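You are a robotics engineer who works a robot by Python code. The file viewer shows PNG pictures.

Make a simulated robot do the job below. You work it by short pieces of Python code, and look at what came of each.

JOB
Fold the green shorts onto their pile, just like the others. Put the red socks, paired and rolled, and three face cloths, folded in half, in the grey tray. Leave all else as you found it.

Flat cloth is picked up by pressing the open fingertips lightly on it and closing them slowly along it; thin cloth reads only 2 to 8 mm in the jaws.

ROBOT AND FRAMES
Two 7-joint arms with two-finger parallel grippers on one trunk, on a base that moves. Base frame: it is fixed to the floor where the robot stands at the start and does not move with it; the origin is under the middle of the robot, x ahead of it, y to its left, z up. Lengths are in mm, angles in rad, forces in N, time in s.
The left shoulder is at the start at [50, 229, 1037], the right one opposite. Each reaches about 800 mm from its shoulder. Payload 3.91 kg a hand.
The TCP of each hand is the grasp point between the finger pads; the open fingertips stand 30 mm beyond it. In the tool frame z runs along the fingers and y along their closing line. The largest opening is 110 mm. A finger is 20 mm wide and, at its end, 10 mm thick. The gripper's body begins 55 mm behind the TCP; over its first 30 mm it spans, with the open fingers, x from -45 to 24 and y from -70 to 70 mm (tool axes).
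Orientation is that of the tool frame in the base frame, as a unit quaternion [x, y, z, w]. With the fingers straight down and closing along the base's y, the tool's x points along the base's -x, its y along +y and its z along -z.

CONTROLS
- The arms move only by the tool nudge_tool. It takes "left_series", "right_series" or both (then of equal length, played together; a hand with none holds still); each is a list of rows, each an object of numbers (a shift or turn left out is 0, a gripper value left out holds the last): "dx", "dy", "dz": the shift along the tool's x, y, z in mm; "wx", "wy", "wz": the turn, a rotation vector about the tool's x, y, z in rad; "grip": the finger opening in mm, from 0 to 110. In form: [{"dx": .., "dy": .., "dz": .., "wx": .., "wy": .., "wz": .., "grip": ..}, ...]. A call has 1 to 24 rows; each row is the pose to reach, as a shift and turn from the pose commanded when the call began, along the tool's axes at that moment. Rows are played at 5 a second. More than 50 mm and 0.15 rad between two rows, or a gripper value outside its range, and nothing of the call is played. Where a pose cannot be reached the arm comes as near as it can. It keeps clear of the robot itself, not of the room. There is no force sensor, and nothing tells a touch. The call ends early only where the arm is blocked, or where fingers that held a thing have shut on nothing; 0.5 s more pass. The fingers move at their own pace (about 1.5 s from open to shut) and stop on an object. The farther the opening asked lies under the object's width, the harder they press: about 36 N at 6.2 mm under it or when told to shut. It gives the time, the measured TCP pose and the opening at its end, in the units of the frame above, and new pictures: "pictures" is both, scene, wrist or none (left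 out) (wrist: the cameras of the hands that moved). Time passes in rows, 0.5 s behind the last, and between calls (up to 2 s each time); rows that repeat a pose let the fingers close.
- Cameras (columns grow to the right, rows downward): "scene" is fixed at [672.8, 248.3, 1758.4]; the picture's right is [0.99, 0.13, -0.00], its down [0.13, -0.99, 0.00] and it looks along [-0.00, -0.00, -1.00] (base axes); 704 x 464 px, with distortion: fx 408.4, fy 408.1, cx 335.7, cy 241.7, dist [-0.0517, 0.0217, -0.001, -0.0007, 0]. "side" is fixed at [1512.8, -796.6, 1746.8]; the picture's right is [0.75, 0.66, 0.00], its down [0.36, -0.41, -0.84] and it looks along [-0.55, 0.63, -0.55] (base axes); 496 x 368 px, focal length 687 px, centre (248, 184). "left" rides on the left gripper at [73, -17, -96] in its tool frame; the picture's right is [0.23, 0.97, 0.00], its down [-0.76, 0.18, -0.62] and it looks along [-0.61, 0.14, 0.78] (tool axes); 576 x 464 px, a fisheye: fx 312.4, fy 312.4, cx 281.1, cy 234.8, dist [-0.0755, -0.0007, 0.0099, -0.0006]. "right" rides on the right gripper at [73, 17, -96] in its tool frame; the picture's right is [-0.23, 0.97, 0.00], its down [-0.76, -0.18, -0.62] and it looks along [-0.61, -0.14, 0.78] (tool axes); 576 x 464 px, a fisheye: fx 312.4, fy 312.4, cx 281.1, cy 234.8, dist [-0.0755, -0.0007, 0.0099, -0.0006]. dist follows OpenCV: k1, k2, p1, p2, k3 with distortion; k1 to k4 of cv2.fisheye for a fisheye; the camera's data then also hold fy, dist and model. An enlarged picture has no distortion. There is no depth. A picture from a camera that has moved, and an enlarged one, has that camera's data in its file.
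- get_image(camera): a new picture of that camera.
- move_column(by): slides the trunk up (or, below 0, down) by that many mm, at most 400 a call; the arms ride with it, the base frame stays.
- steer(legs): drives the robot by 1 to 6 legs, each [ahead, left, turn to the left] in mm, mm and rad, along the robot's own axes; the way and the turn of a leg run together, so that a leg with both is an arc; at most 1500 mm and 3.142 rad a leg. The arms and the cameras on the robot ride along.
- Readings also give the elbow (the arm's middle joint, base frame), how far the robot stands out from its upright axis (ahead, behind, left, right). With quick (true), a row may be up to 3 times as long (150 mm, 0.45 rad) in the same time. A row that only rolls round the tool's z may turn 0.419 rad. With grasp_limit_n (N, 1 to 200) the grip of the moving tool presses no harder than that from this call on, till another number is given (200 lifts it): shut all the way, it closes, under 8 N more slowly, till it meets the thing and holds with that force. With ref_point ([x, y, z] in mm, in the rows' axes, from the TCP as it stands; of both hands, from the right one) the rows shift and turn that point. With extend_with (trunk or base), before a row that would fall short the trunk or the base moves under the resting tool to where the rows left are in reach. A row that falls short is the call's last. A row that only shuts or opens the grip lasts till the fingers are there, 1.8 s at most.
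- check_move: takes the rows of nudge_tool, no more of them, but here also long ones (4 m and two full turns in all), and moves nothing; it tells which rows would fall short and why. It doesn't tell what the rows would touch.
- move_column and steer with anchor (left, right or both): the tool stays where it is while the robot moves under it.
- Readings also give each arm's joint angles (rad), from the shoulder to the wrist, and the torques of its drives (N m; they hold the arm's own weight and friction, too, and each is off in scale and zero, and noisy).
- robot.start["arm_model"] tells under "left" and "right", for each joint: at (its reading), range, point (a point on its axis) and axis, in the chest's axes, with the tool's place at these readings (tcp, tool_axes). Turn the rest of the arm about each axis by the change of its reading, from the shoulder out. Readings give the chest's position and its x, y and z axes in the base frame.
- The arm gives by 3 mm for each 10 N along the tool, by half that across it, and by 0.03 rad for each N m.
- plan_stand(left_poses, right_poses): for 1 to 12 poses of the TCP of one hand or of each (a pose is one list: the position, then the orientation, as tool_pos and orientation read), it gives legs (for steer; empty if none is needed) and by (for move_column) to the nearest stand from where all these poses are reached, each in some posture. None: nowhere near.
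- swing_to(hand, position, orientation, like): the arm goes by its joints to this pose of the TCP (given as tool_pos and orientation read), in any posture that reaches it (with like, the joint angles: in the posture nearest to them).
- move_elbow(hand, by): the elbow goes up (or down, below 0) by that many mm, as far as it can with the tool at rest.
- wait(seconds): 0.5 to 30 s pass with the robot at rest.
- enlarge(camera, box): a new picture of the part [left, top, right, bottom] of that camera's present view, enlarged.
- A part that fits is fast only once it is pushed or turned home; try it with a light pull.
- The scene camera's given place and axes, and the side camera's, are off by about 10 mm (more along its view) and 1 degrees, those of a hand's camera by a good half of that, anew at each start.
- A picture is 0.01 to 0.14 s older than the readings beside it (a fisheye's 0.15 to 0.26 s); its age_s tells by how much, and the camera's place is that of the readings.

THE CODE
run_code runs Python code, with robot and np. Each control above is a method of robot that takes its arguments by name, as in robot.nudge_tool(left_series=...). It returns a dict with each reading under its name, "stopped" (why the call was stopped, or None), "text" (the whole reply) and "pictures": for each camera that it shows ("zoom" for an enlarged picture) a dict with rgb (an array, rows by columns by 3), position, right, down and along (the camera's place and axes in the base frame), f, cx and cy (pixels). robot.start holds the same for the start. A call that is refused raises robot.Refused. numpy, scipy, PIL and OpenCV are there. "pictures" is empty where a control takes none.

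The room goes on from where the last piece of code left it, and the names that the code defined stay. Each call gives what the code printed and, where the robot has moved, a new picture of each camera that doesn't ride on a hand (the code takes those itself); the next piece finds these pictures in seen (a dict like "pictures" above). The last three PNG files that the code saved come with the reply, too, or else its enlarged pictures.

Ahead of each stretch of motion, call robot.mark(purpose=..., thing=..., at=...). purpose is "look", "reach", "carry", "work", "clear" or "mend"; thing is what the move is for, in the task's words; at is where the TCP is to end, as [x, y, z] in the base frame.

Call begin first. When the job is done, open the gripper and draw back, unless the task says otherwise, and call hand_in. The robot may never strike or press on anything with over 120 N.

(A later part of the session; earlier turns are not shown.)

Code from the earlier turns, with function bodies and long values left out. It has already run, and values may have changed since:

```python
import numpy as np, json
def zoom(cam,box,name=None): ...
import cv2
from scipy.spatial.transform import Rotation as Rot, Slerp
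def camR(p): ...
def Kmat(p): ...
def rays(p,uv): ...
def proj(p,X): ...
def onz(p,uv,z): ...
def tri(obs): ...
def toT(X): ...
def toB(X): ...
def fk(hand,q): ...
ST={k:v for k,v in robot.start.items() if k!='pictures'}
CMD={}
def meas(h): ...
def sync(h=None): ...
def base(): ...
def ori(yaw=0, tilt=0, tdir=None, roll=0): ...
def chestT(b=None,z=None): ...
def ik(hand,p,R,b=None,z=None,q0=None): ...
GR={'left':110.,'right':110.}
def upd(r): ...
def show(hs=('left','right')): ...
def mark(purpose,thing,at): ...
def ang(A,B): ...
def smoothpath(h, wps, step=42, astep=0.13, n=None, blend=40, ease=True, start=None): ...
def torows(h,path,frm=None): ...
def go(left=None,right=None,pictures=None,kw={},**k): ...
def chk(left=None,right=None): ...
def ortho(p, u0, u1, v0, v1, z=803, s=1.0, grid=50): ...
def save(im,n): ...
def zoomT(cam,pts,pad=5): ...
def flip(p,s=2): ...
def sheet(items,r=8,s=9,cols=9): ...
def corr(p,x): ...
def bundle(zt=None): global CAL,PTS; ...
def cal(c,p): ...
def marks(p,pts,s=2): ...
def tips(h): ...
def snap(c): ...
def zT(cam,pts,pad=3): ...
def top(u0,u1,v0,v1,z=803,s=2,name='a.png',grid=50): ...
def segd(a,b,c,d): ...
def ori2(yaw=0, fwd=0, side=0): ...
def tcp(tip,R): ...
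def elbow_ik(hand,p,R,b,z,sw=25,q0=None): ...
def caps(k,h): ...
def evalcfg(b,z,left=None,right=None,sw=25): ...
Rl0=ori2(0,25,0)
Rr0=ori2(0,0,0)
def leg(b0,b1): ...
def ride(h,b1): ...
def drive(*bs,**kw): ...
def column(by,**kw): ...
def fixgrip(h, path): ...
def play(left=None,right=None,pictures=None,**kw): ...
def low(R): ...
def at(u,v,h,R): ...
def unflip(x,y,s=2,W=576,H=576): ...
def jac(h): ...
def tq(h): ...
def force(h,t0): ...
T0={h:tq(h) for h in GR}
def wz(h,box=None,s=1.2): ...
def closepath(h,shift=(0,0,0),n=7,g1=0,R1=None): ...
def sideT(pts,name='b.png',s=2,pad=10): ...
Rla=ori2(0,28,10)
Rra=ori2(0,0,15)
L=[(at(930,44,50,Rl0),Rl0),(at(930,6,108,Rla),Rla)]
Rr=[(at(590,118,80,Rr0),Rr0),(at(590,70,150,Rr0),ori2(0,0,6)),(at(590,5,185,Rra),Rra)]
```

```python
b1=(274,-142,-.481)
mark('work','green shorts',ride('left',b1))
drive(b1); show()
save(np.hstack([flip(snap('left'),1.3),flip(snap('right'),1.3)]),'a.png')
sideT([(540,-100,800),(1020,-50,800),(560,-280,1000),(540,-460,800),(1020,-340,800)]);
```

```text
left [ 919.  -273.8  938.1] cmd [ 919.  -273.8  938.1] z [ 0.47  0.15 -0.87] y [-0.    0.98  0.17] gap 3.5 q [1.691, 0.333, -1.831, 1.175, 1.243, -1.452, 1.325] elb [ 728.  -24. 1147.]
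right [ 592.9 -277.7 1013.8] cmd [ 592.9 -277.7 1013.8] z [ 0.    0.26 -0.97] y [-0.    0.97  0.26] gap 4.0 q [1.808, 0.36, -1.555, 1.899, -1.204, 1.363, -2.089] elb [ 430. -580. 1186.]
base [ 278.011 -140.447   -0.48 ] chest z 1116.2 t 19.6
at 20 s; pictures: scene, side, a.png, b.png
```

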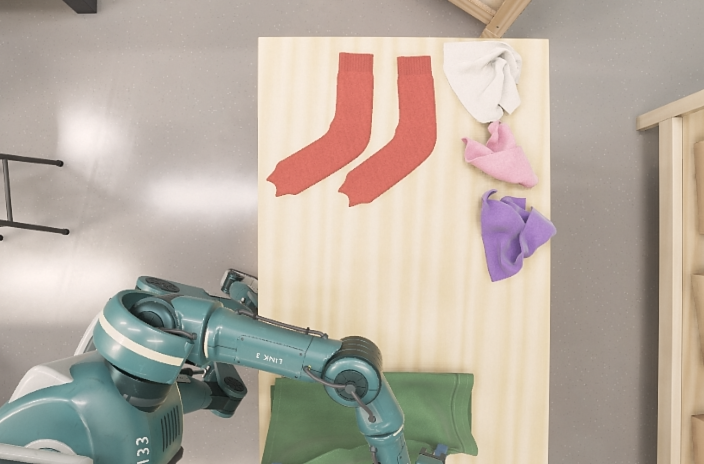

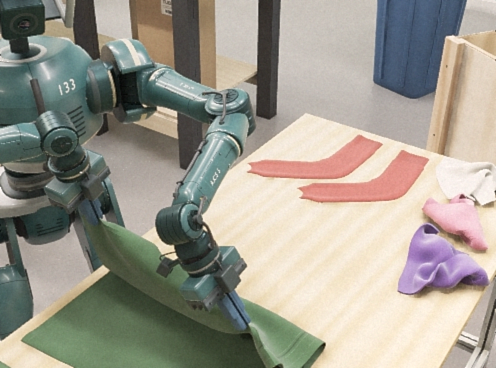

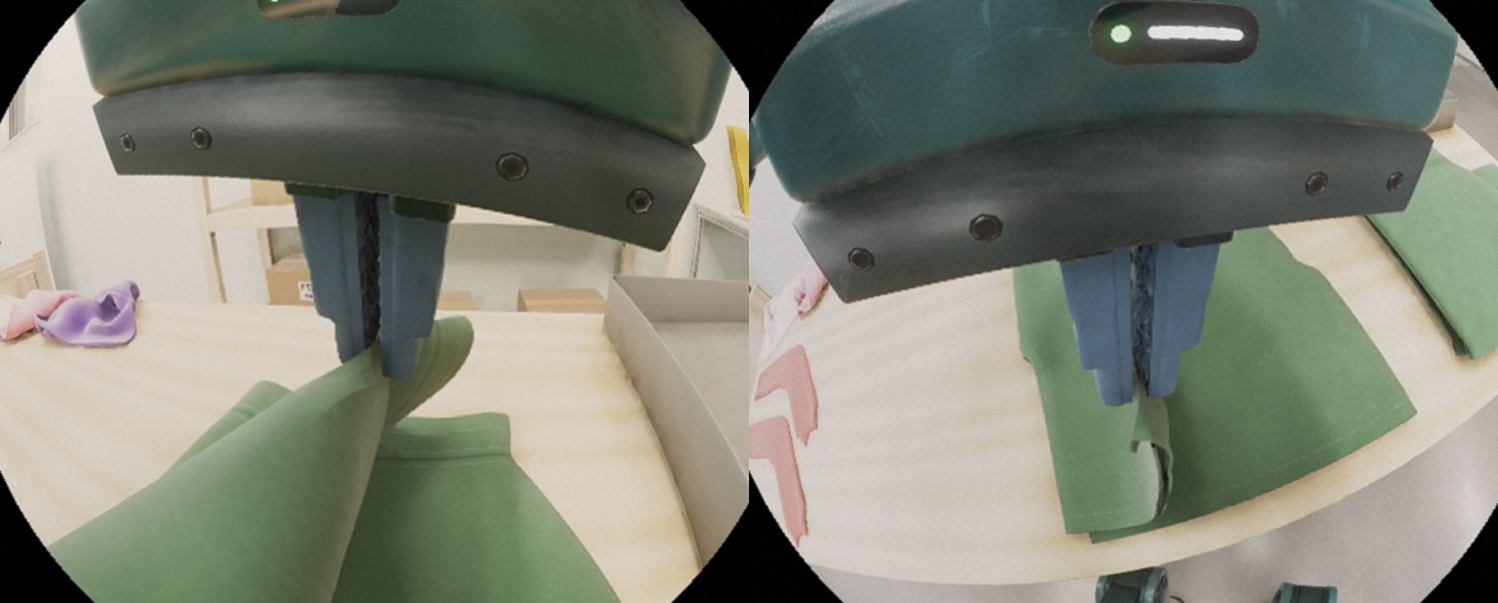

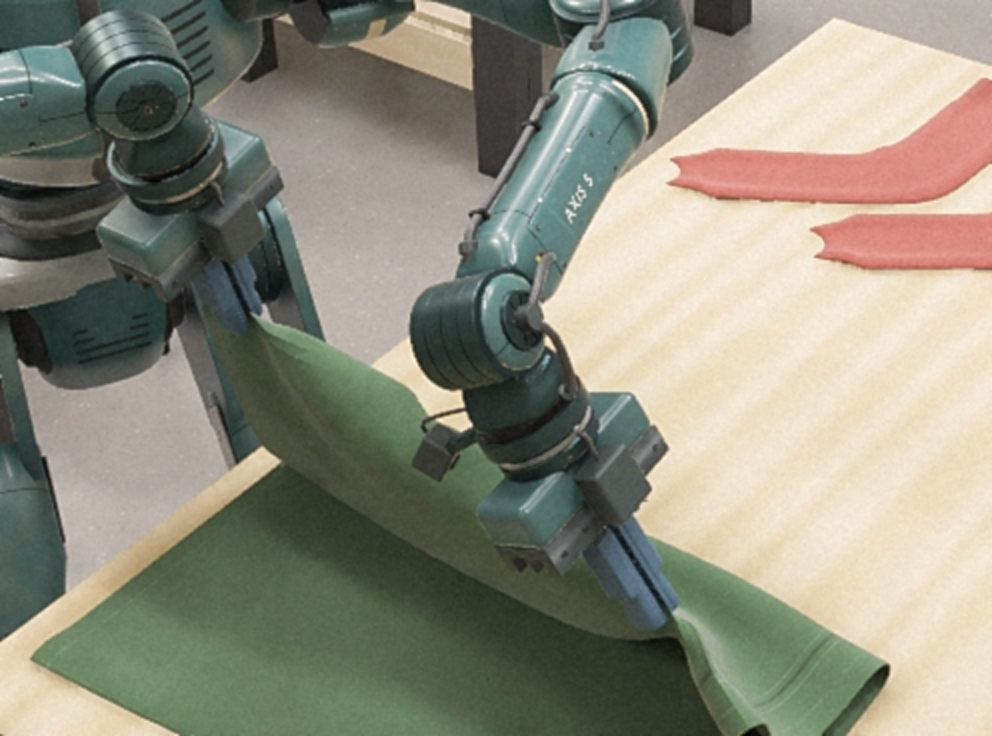

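```python
Rl1=ori2(0,35,33);Rr1=ori2(0,0,42)
L=[(at(932,-298,65,Rl1),ori2(0,32,25)),(at(932,-318,20,Rl1),Rl1)]
Rr=[(at(592,-370,110,Rr1),ori2(0,0,35)),(at(590,-402,24,Rr1),Rr1)]
evalcfg(tuple(base()),ST['chest position'][2],L[-1],Rr[-1])
r=chk(left=L,right=Rr)
```

```text
(np.float64(278.01121109487957), np.float64(-140.44681023632498), np.float64(-0.4798231773711681)) 1116.2 l: L609 e0 body128 q[ 1.4 -0.3 -2.1  0.3  1.2 -1.5  1. ] r: L435 e0 body208 q[ 1.7  0.7 -2.2  1.7 -0.6  0.9 -3.2] arms 120
every row is in reach
at 20 s; pictures: scene, side
```

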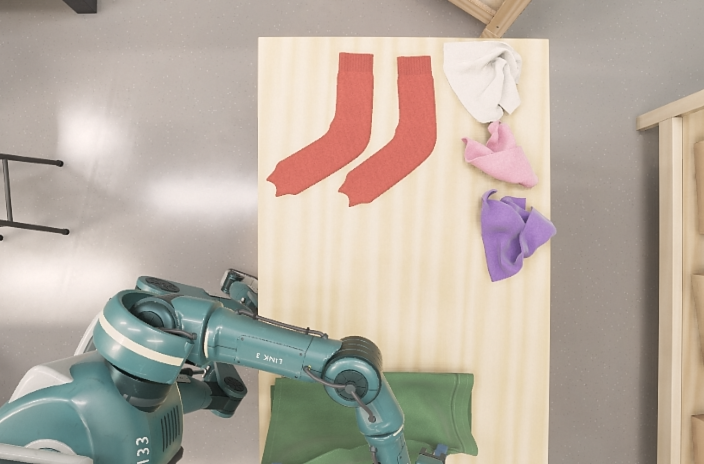

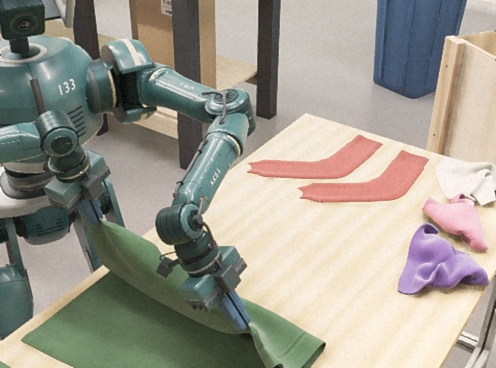

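```python
Rl1=ori2(0,35,28);Rr1=ori2(0,0,40)
L=[(at(932,-298,65,Rl1),ori2(0,32,22)),(at(932,-318,20,Rl1),Rl1)]
Rr=[(at(592,-370,110,Rr1),ori2(0,0,33)),(at(590,-402,24,Rr1),Rr1)]
mark('work','green shorts',L[-1][0])
go(left=L,right=Rr,step=28); show()
save(np.hstack([flip(snap('left'),1.3),flip(snap('right'),1.3)]),'a.png')
sideT([(540,-100,800),(1020,-50,800),(560,-280,900),(540,-460,800),(1020,-340,800)]);
```

```text
left [ 914.2 -329.7  846. ] cmd [ 914.8 -329.5  845.8] z [ 0.57  0.38 -0.72] y [0.   0.88 0.47] gap 3.5 q [1.45, -0.117, -1.977, 0.569, 1.087, -1.456, 1.157] elb [ 670. -148. 1070.]
right [ 589.9 -421.5  847.3] cmd [ 590.  -421.3  846.5] z [-0.    0.64 -0.77] y [-0.    0.77  0.64] gap 3.8 q [1.283, 0.796, -1.567, 1.705, -1.121, 1.157, -2.899] elb [ 317. -653. 1049.]
base [ 278.075 -140.757   -0.48 ] chest z 1114.9 t 22.6
at 23 s; pictures: scene, side, a.png, b.png
```

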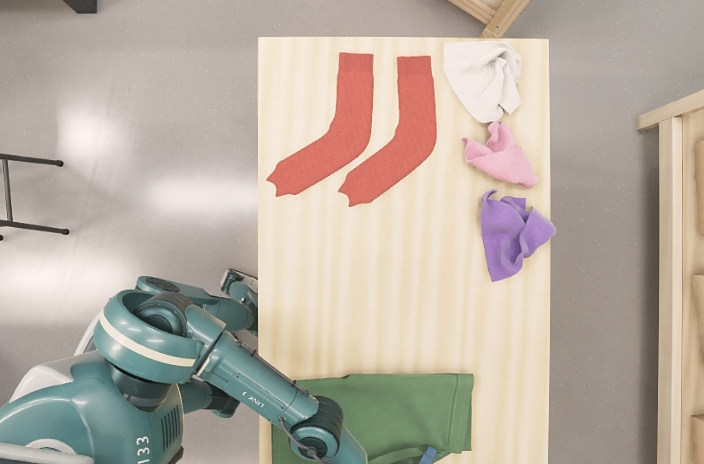

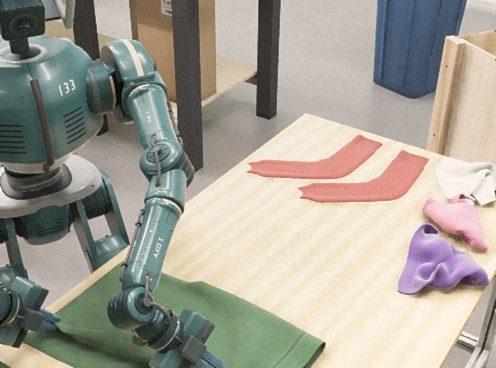

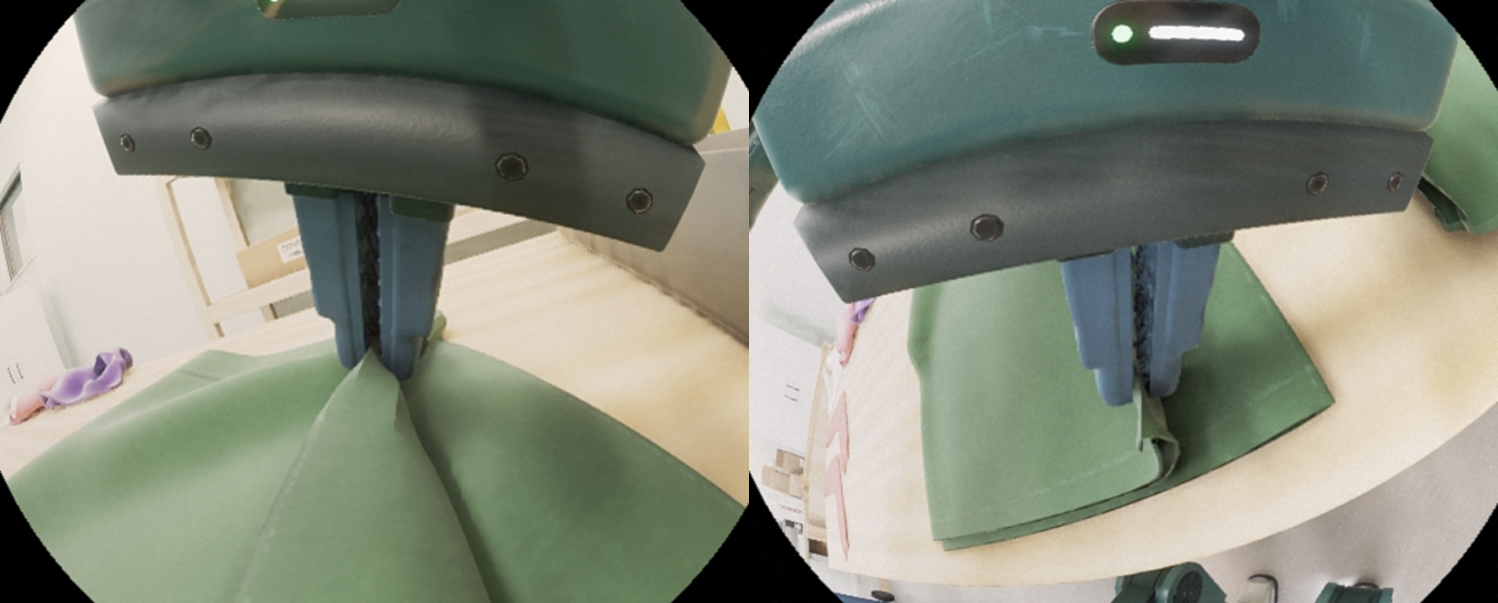

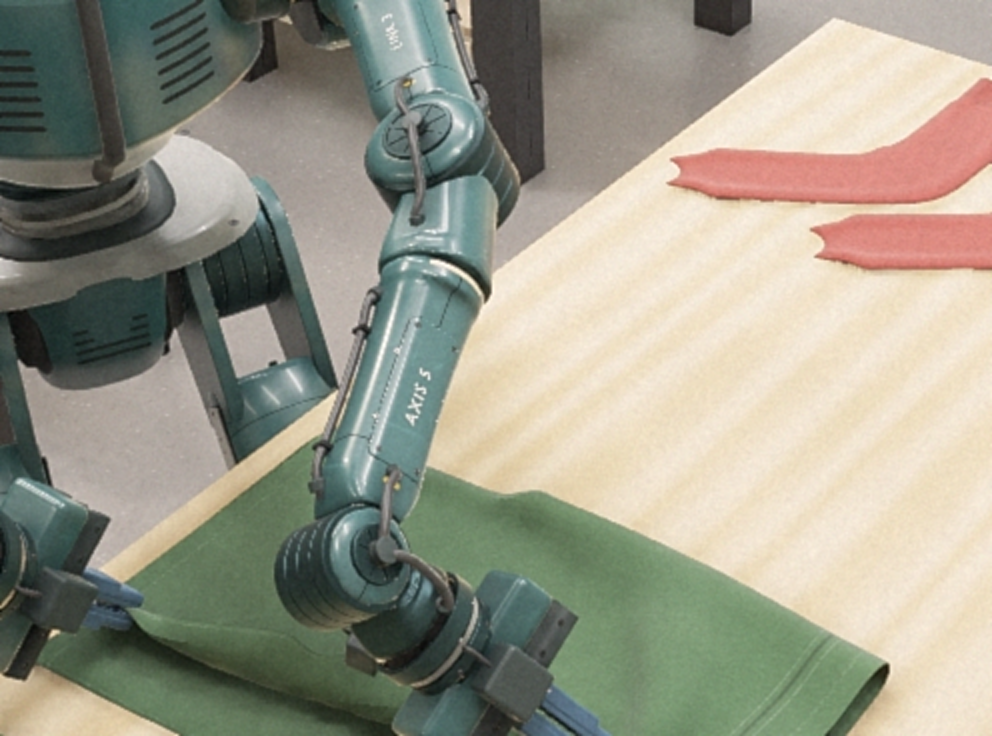

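```python
Rl2=ori2(0,35,5);Rr2=ori2(0,0,15)
mark('clear','green shorts',at(932,-372,24,Rl2))
pl=[(CMD['left'][0],CMD['left'][1],26.)]; pr=[(CMD['right'][0],CMD['right'][1],26.)]
play(left=pl,right=pr); show()
save(np.hstack([flip(snap('left'),1.3),flip(snap('right'),1.3)]),'a.png')
L=[(at(932,-345,16,Rl2),ori2(0,35,16)),(at(932,-378,22,Rl2),Rl2)]
Rr=[(at(590,-435,18,Rr2),ori2(0,0,27)),(at(590,-470,22,Rr2),Rr2)]
go(left=L,right=Rr,step=16,astep=.1); show()
save(np.hstack([flip(snap('left'),1.3),flip(snap('right'),1.3)]),'b.png')
sideT([(540,-100,800),(1020,-50,800),(560,-280,900),(540,-460,800),(1020,-340,800)],'c.png');
```

```text
left [ 914.4 -329.7  846.4] cmd [ 914.8 -329.5  845.8] z [ 0.57  0.38 -0.72] y [0.   0.88 0.47] gap 25.5 q [1.45, -0.117, -1.977, 0.572, 1.087, -1.456, 1.159] elb [ 670. -148. 1070.]
right [ 589.9 -422.1  846.7] cmd [ 590.  -421.3  846.5] z [-0.    0.64 -0.77] y [0.   0.77 0.64] gap 25.8 q [1.279, 0.798, -1.564, 1.7, -1.114, 1.157, -2.906] elb [ 316. -653. 1048.]
base [ 278.075 -140.757   -0.48 ] chest z 1114.9 t 23.9
left [ 914.8 -381.2  851.2] cmd [ 914.8 -380.1  851.1] z [ 0.57  0.07 -0.82] y [-0.    1.    0.09] gap 25.5 q [1.478, -0.045, -1.887, 0.691, 1.112, -1.215, 1.384] elb [ 683. -131. 1082.]
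right [ 589.8 -478.7  851.3] cmd [ 590.  -477.8  850.5] z [ 0.    0.26 -0.97] y [-0.    0.97  0.26] gap 25.8 q [1.477, 0.794, -1.707, 1.778, -1.442, 1.258, -2.683] elb [ 325. -657. 1092.]
base [ 278.075 -140.757   -0.48 ] chest z 1116.7 t 25.7
at 26 s; pictures: scene, side, a.png, b.png, c.png
```

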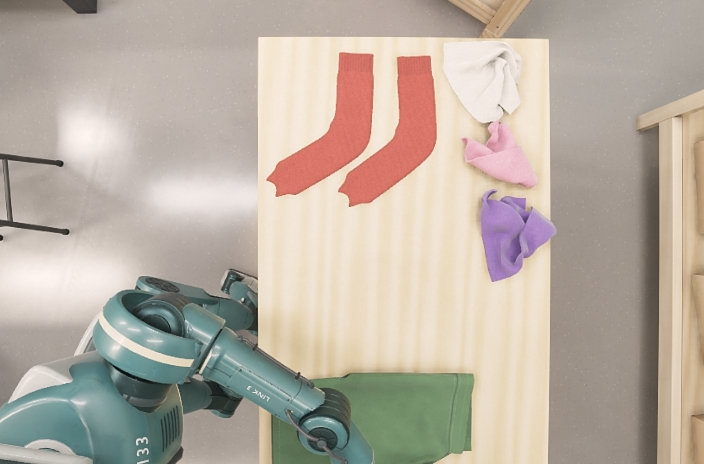

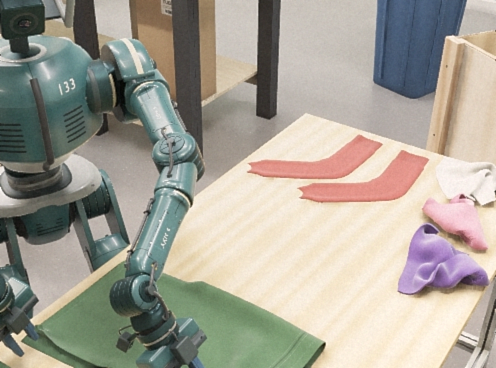

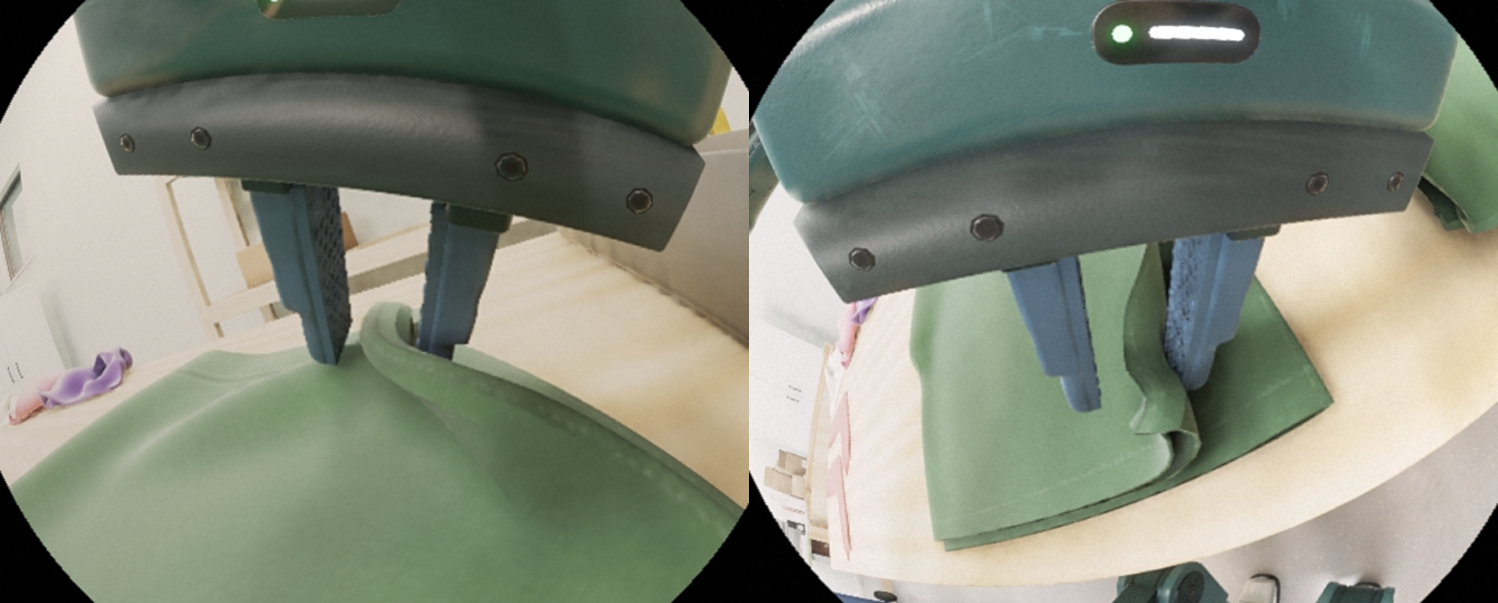

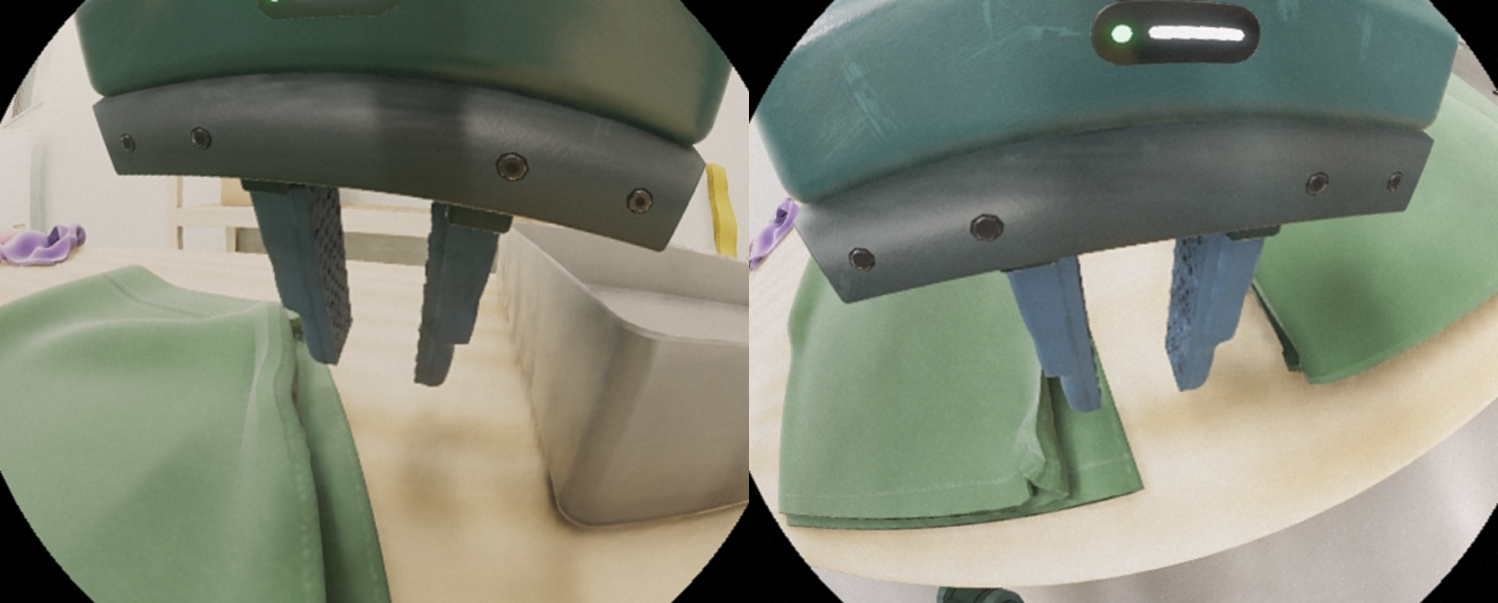

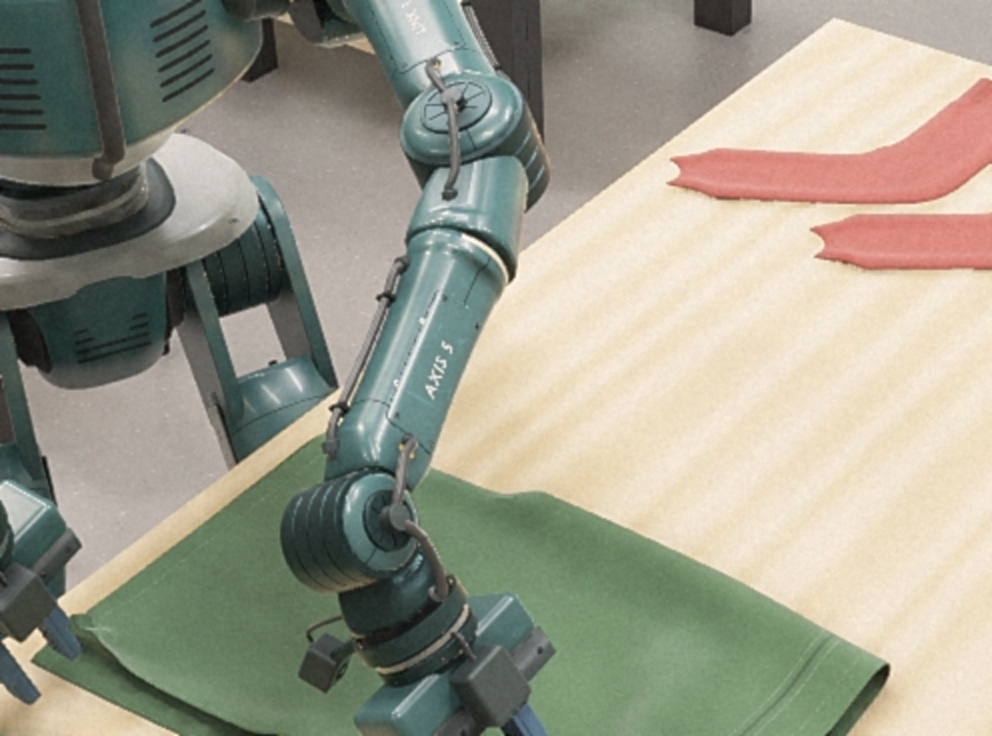

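```python
save(flip(zT('right',[(535,-380,805),(535,-460,805),(640,-380,805),(640,-460,805)])),'a.png')
save(np.hstack([ortho(snap('right'),500,800,-560,-150,808,2,50),ortho(snap('left'),800,1100,-480,-130,808,2,50)]),'b.png')
sideT([(540,-400,800),(540,-460,800),(800,-400,800)],'c.png');
```

```text
at 26 s; pictures: a.png, b.png, c.png
```

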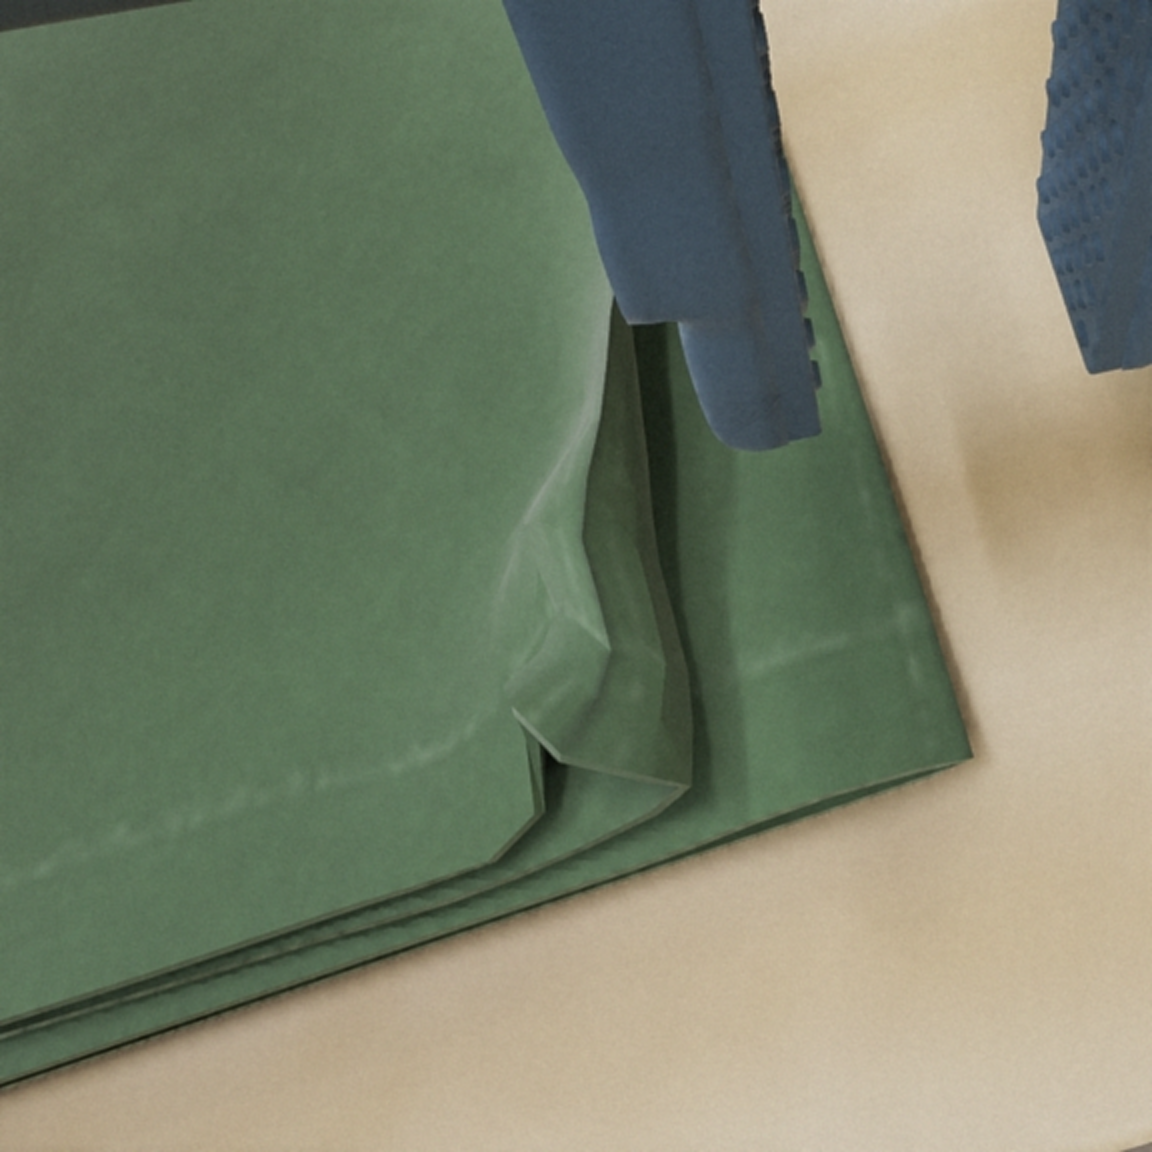

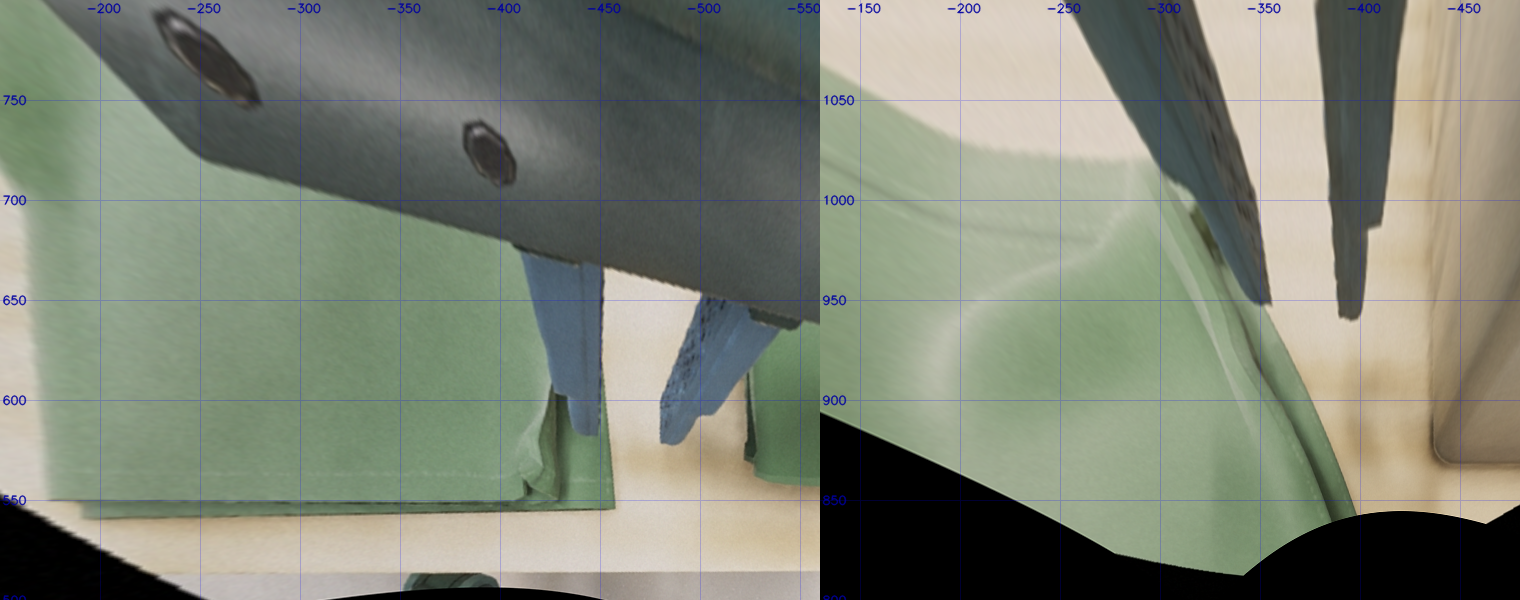

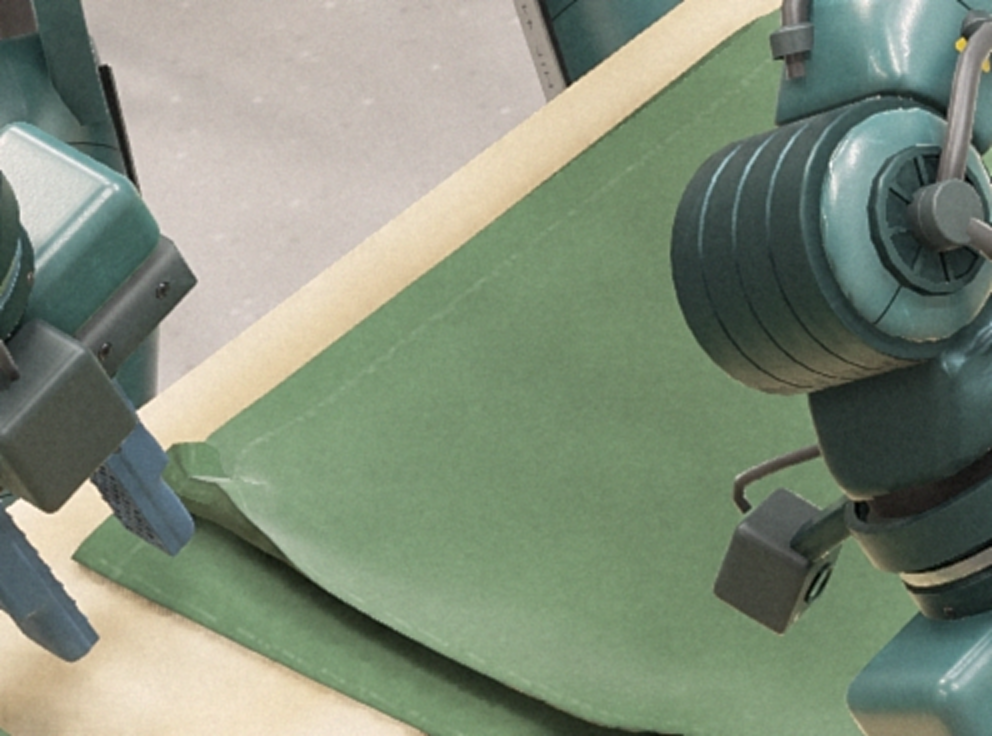

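```python
def pre(p,R,b1,dz=0):
    b0=base(); Rz=Rot.from_euler('z',b0[2]-b1[2]).as_matrix()
    return Rz@(np.array(p,float)-np.r_[b1[:2],dz])+np.r_[b0[:2],0], Rz@R
def OL(f): return ori2(-90,f,0)
def OR(f): return ori2(90,f,0)
for z in(1117,1180):
  evalcfg((175,-285,0),z,(at(748,-175,5,OL(0)),OL(0)),(at(748,-395,5,OR(0)),OR(0)))
  evalcfg((175,-285,0),z,(at(748,-175,310,OL(25)),OL(25)),(at(748,-395,310,OR(25)),OR(25)))
  evalcfg((145,-655,0),z,(at(830,-545,290,OL(35)),OL(35)),(at(830,-765,290,OR(35)),OR(35)))
  evalcfg((145,-655,0),z,(at(585,-545,50,OL(50)),OL(50)),(at(585,-765,50,OR(50)),OR(50)))
b2=(175,-285,0)
print(pre(at(748,-175,110,OL(0)),OL(0),b2),pre(at(748,-395,110,OR(0)),OR(0),b2))
```

```text
(175, -285, 0) 1117 l: L544 e0 body222 q[ 1.6  0.3 -2.   1.1  1.9 -1.2 -0.8] r: L544 e0 body222 q[ 1.6  0.3 -2.   1.1 -1.3  1.2 -4. ] arms 110
(175, -285, 0) 1117 l: L486 e0 body236 q[ 2.2  0.4 -1.9  1.4  1.8 -1.3 -0.6] r: L486 e0 body236 q[ 2.2  0.4 -1.9  1.4 -1.3  1.3 -3.8] arms 110
(145, -655, 0) 1117 l: L544 e0 body222 q[ 2.1  0.3 -1.9  1.1  1.7 -1.2 -0.8] r: L544 e0 body222 q[ 2.1  0.3 -1.9  1.1 -1.5  1.2 -3.9] arms 110
(145, -655, 0) 1117 l: L281 e0 body51 q[ 1.7  0.5 -2.3  2.3  0.4 -1.4  0.6] r: L281 e0 body51 q[ 1.7  0.5 -2.3  2.3 -2.7  1.4 -2.5] arms 110
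(175, -285, 0) 1180 l: L558 e0 body214 q[ 1.5  0.2 -2.1  1.   1.8 -1.1 -0.9] r: L558 e0 body214 q[ 1.5  0.2 -2.1  1.  -1.3  1.1 -4. ] arms 110
(175, -285, 0) 1180 l: L464 e0 body233 q[ 2.1  0.5 -2.   1.5  1.7 -1.2 -0.5] r: L464 e0 body233 q[ 2.1  0.5 -2.   1.5 -1.4  1.2 -3.7] arms 110
(145, -655, 0) 1180 l: L530 e0 body228 q[ 2.   0.3 -2.   1.2  1.6 -1.1 -0.7] r: L530 e0 body228 q[ 2.   0.3 -2.   1.2 -1.6  1.1 -3.8] arms 110
(145, -655, 0) 1180 l: L315 e0 body65 q[ 1.6  0.4 -2.3  2.2  0.3 -1.4  0.7] r: L315 e1 body65 q[ 1.7  0.3 -2.4  2.2 -2.8  1.4 -2.3] arms 110
(array([ 837.148, -307.688,  939.5  ]), array([[ 0.462,  0.887,  0.   ],
       [ 0.887, -0.462,  0.   ],
       [ 0.   ,  0.   , -1.   ]])) (array([ 735.591, -502.845,  939.5  ]), array([[-0.462, -0.887,  0.   ],
       [-0.887,  0.462,  0.   ],
       [ 0.   ,  0.   , -1.   ]]))
at 26 s; pictures: none, as the robot has not moved
```

```python
OR=OL
Rv=ori2(-10,0,0)
Rr=[(at(580,-440,48,Rv),Rv),(at(568,-378,40,Rv),Rv),(at(566,-376,8,Rv),Rv)]
pr=smoothpath('right',Rr,step=32,blend=15)
pr+=smoothpath('right',[(at(566,-462,7.5,Rv),Rv)],step=20,start=pr[-1],ease=False)
tl=pre(at(745,-175,130,OL(10)),OL(10),b2); tr=pre(at(745,-395,130,OL(10)),OL(10),b2)
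pr2=smoothpath('right',[(at(600,-480,70,Rv),ori2(-30,0,0),40),(tr[0],tr[1],70)],step=42,astep=.145,start=pr[-1])
pl=smoothpath('left',[(at(915,-365,90,Rl2),ori2(-25,28,0),35),(tl[0],tl[1],70)],n=len(pr)+len(pr2))
print(len(pr),len(pr2))
mark('work','green shorts',pr[-1][0]); play(left=pl[:len(pr)],right=pr)
a=flip(snap('right'),1.3)
mark('reach','green shorts',tr[0]); play(left=pl[len(pr):],right=pr2); show()
save(np.hstack([a,flip(snap('left'),1.3)]),'a.png')
sideT([(540,-400,800),(540,-460,800),(800,-400,800)],'c.png');
```

```text
12 14
left [ 829.5 -304.7  959. ] cmd [ 829.9 -303.9  959. ] z [ 0.16 -0.08 -0.98] y [ 0.87 -0.45  0.18] gap 69.5 q [1.73, 0.422, -1.723, 1.368, 1.588, -1.408, -0.627] elb [ 732.    4. 1159.]
right [ 727.9 -499.7  959.6] cmd [ 728.3 -499.1  959. ] z [ 0.15 -0.08 -0.99] y [ 0.88 -0.45  0.17] gap 70.2 q [1.705, 0.428, -1.684, 1.365, -1.58, 1.438, -0.63] elb [ 420. -598. 1153.]
base [ 278.075 -140.757   -0.48 ] chest z 1116.2 t 32.1
at 32 s; pictures: scene, side, a.png, c.png
```

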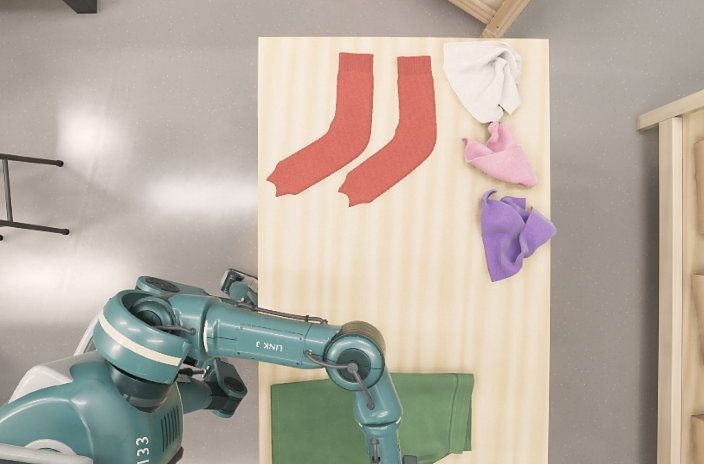

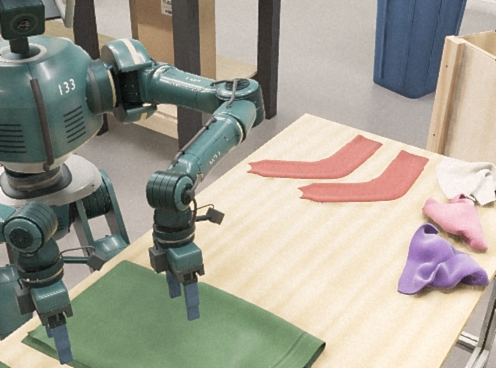

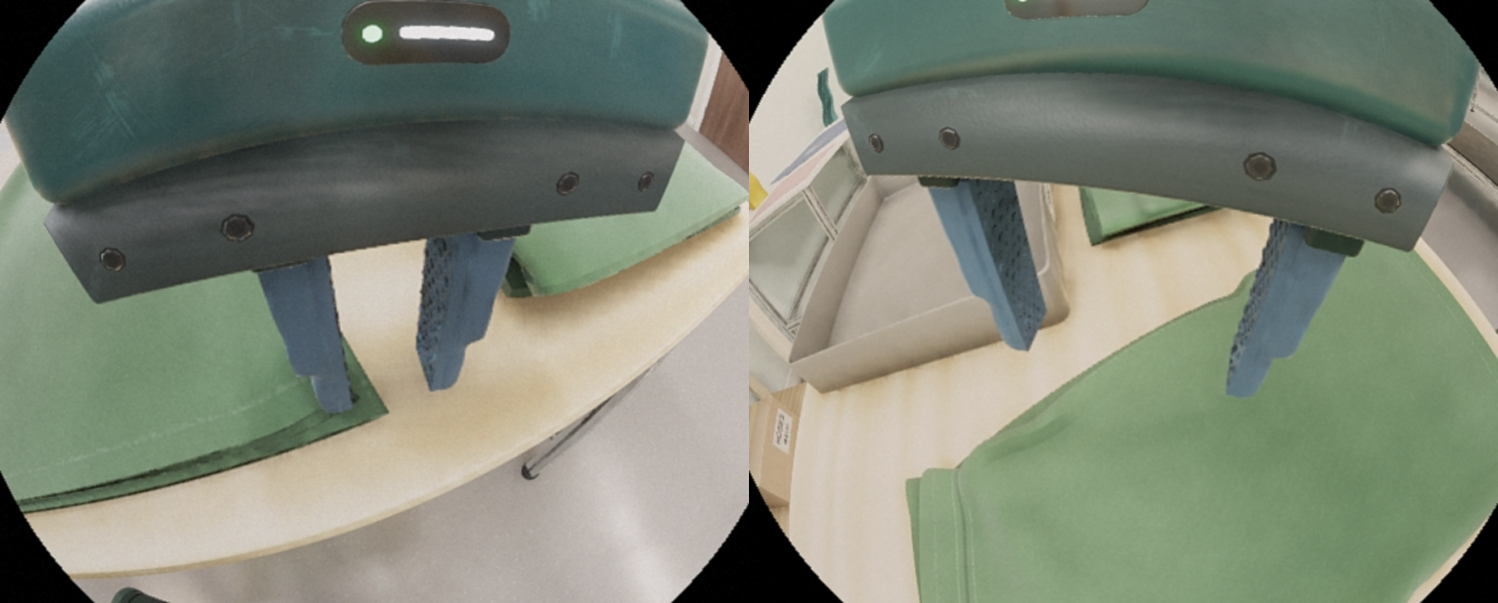

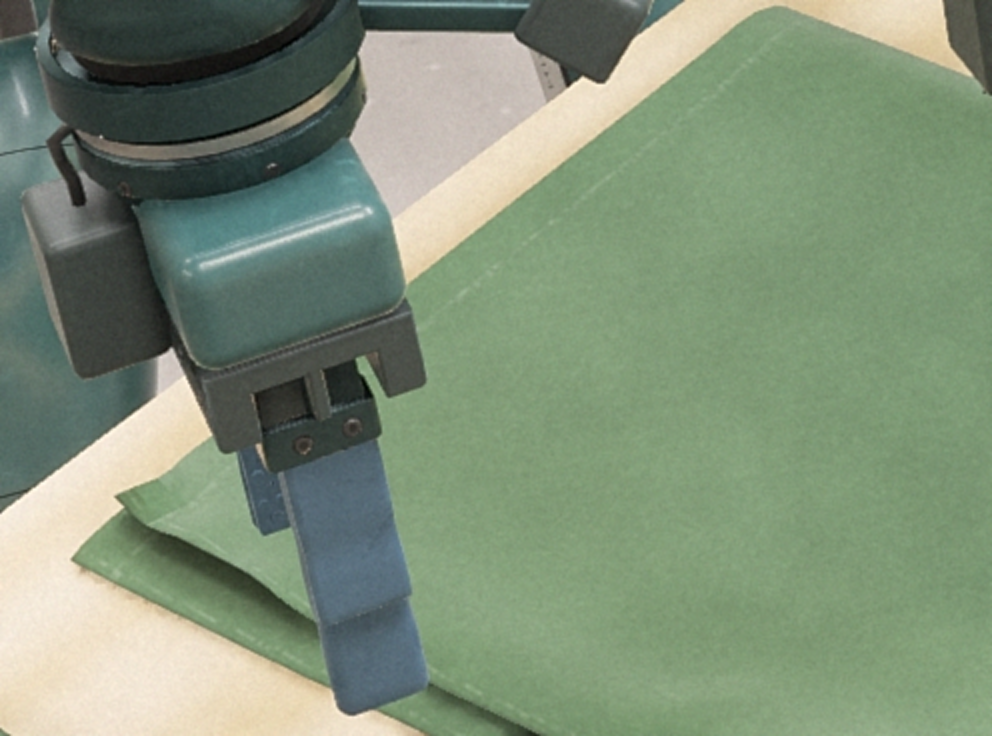

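```python
L3=snap('left'); R3=snap('right')
mark('reach','green shorts',at(745,-175,130,OL(10)))
drive(b2); show()
L4=snap('left'); R4=snap('right')
save(np.hstack([flip(L4,1.3),flip(R4,1.3)]),'a.png')
save(np.hstack([ortho(L4,500,1050,-480,-100,806,1.6,50),ortho(R4,500,1050,-700,-300,806,1.6,50)]),'b.png')
save(np.hstack([flip(L3,1.3),flip(R3,1.3)]),'c.png')
```

```text
left [ 739.9 -173.6  959. ] cmd [ 739.9 -173.6  959. ] z [ 0.18 -0.   -0.98] y [0.98 0.   0.18] gap 69.5 q [1.73, 0.424, -1.723, 1.368, 1.588, -1.407, -0.627] elb [ 510.   55. 1159.]
right [ 740.1 -393.7  959.4] cmd [ 740.1 -393.7  959.4] z [ 0.17  0.   -0.99] y [0.99 0.   0.17] gap 70.2 q [1.707, 0.428, -1.684, 1.367, -1.58, 1.438, -0.632] elb [ 513. -622. 1153.]
base [ 175.085 -283.857    0.003] chest z 1116.2 t 34.1
at 34 s; pictures: scene, side, a.png, b.png, c.png
```

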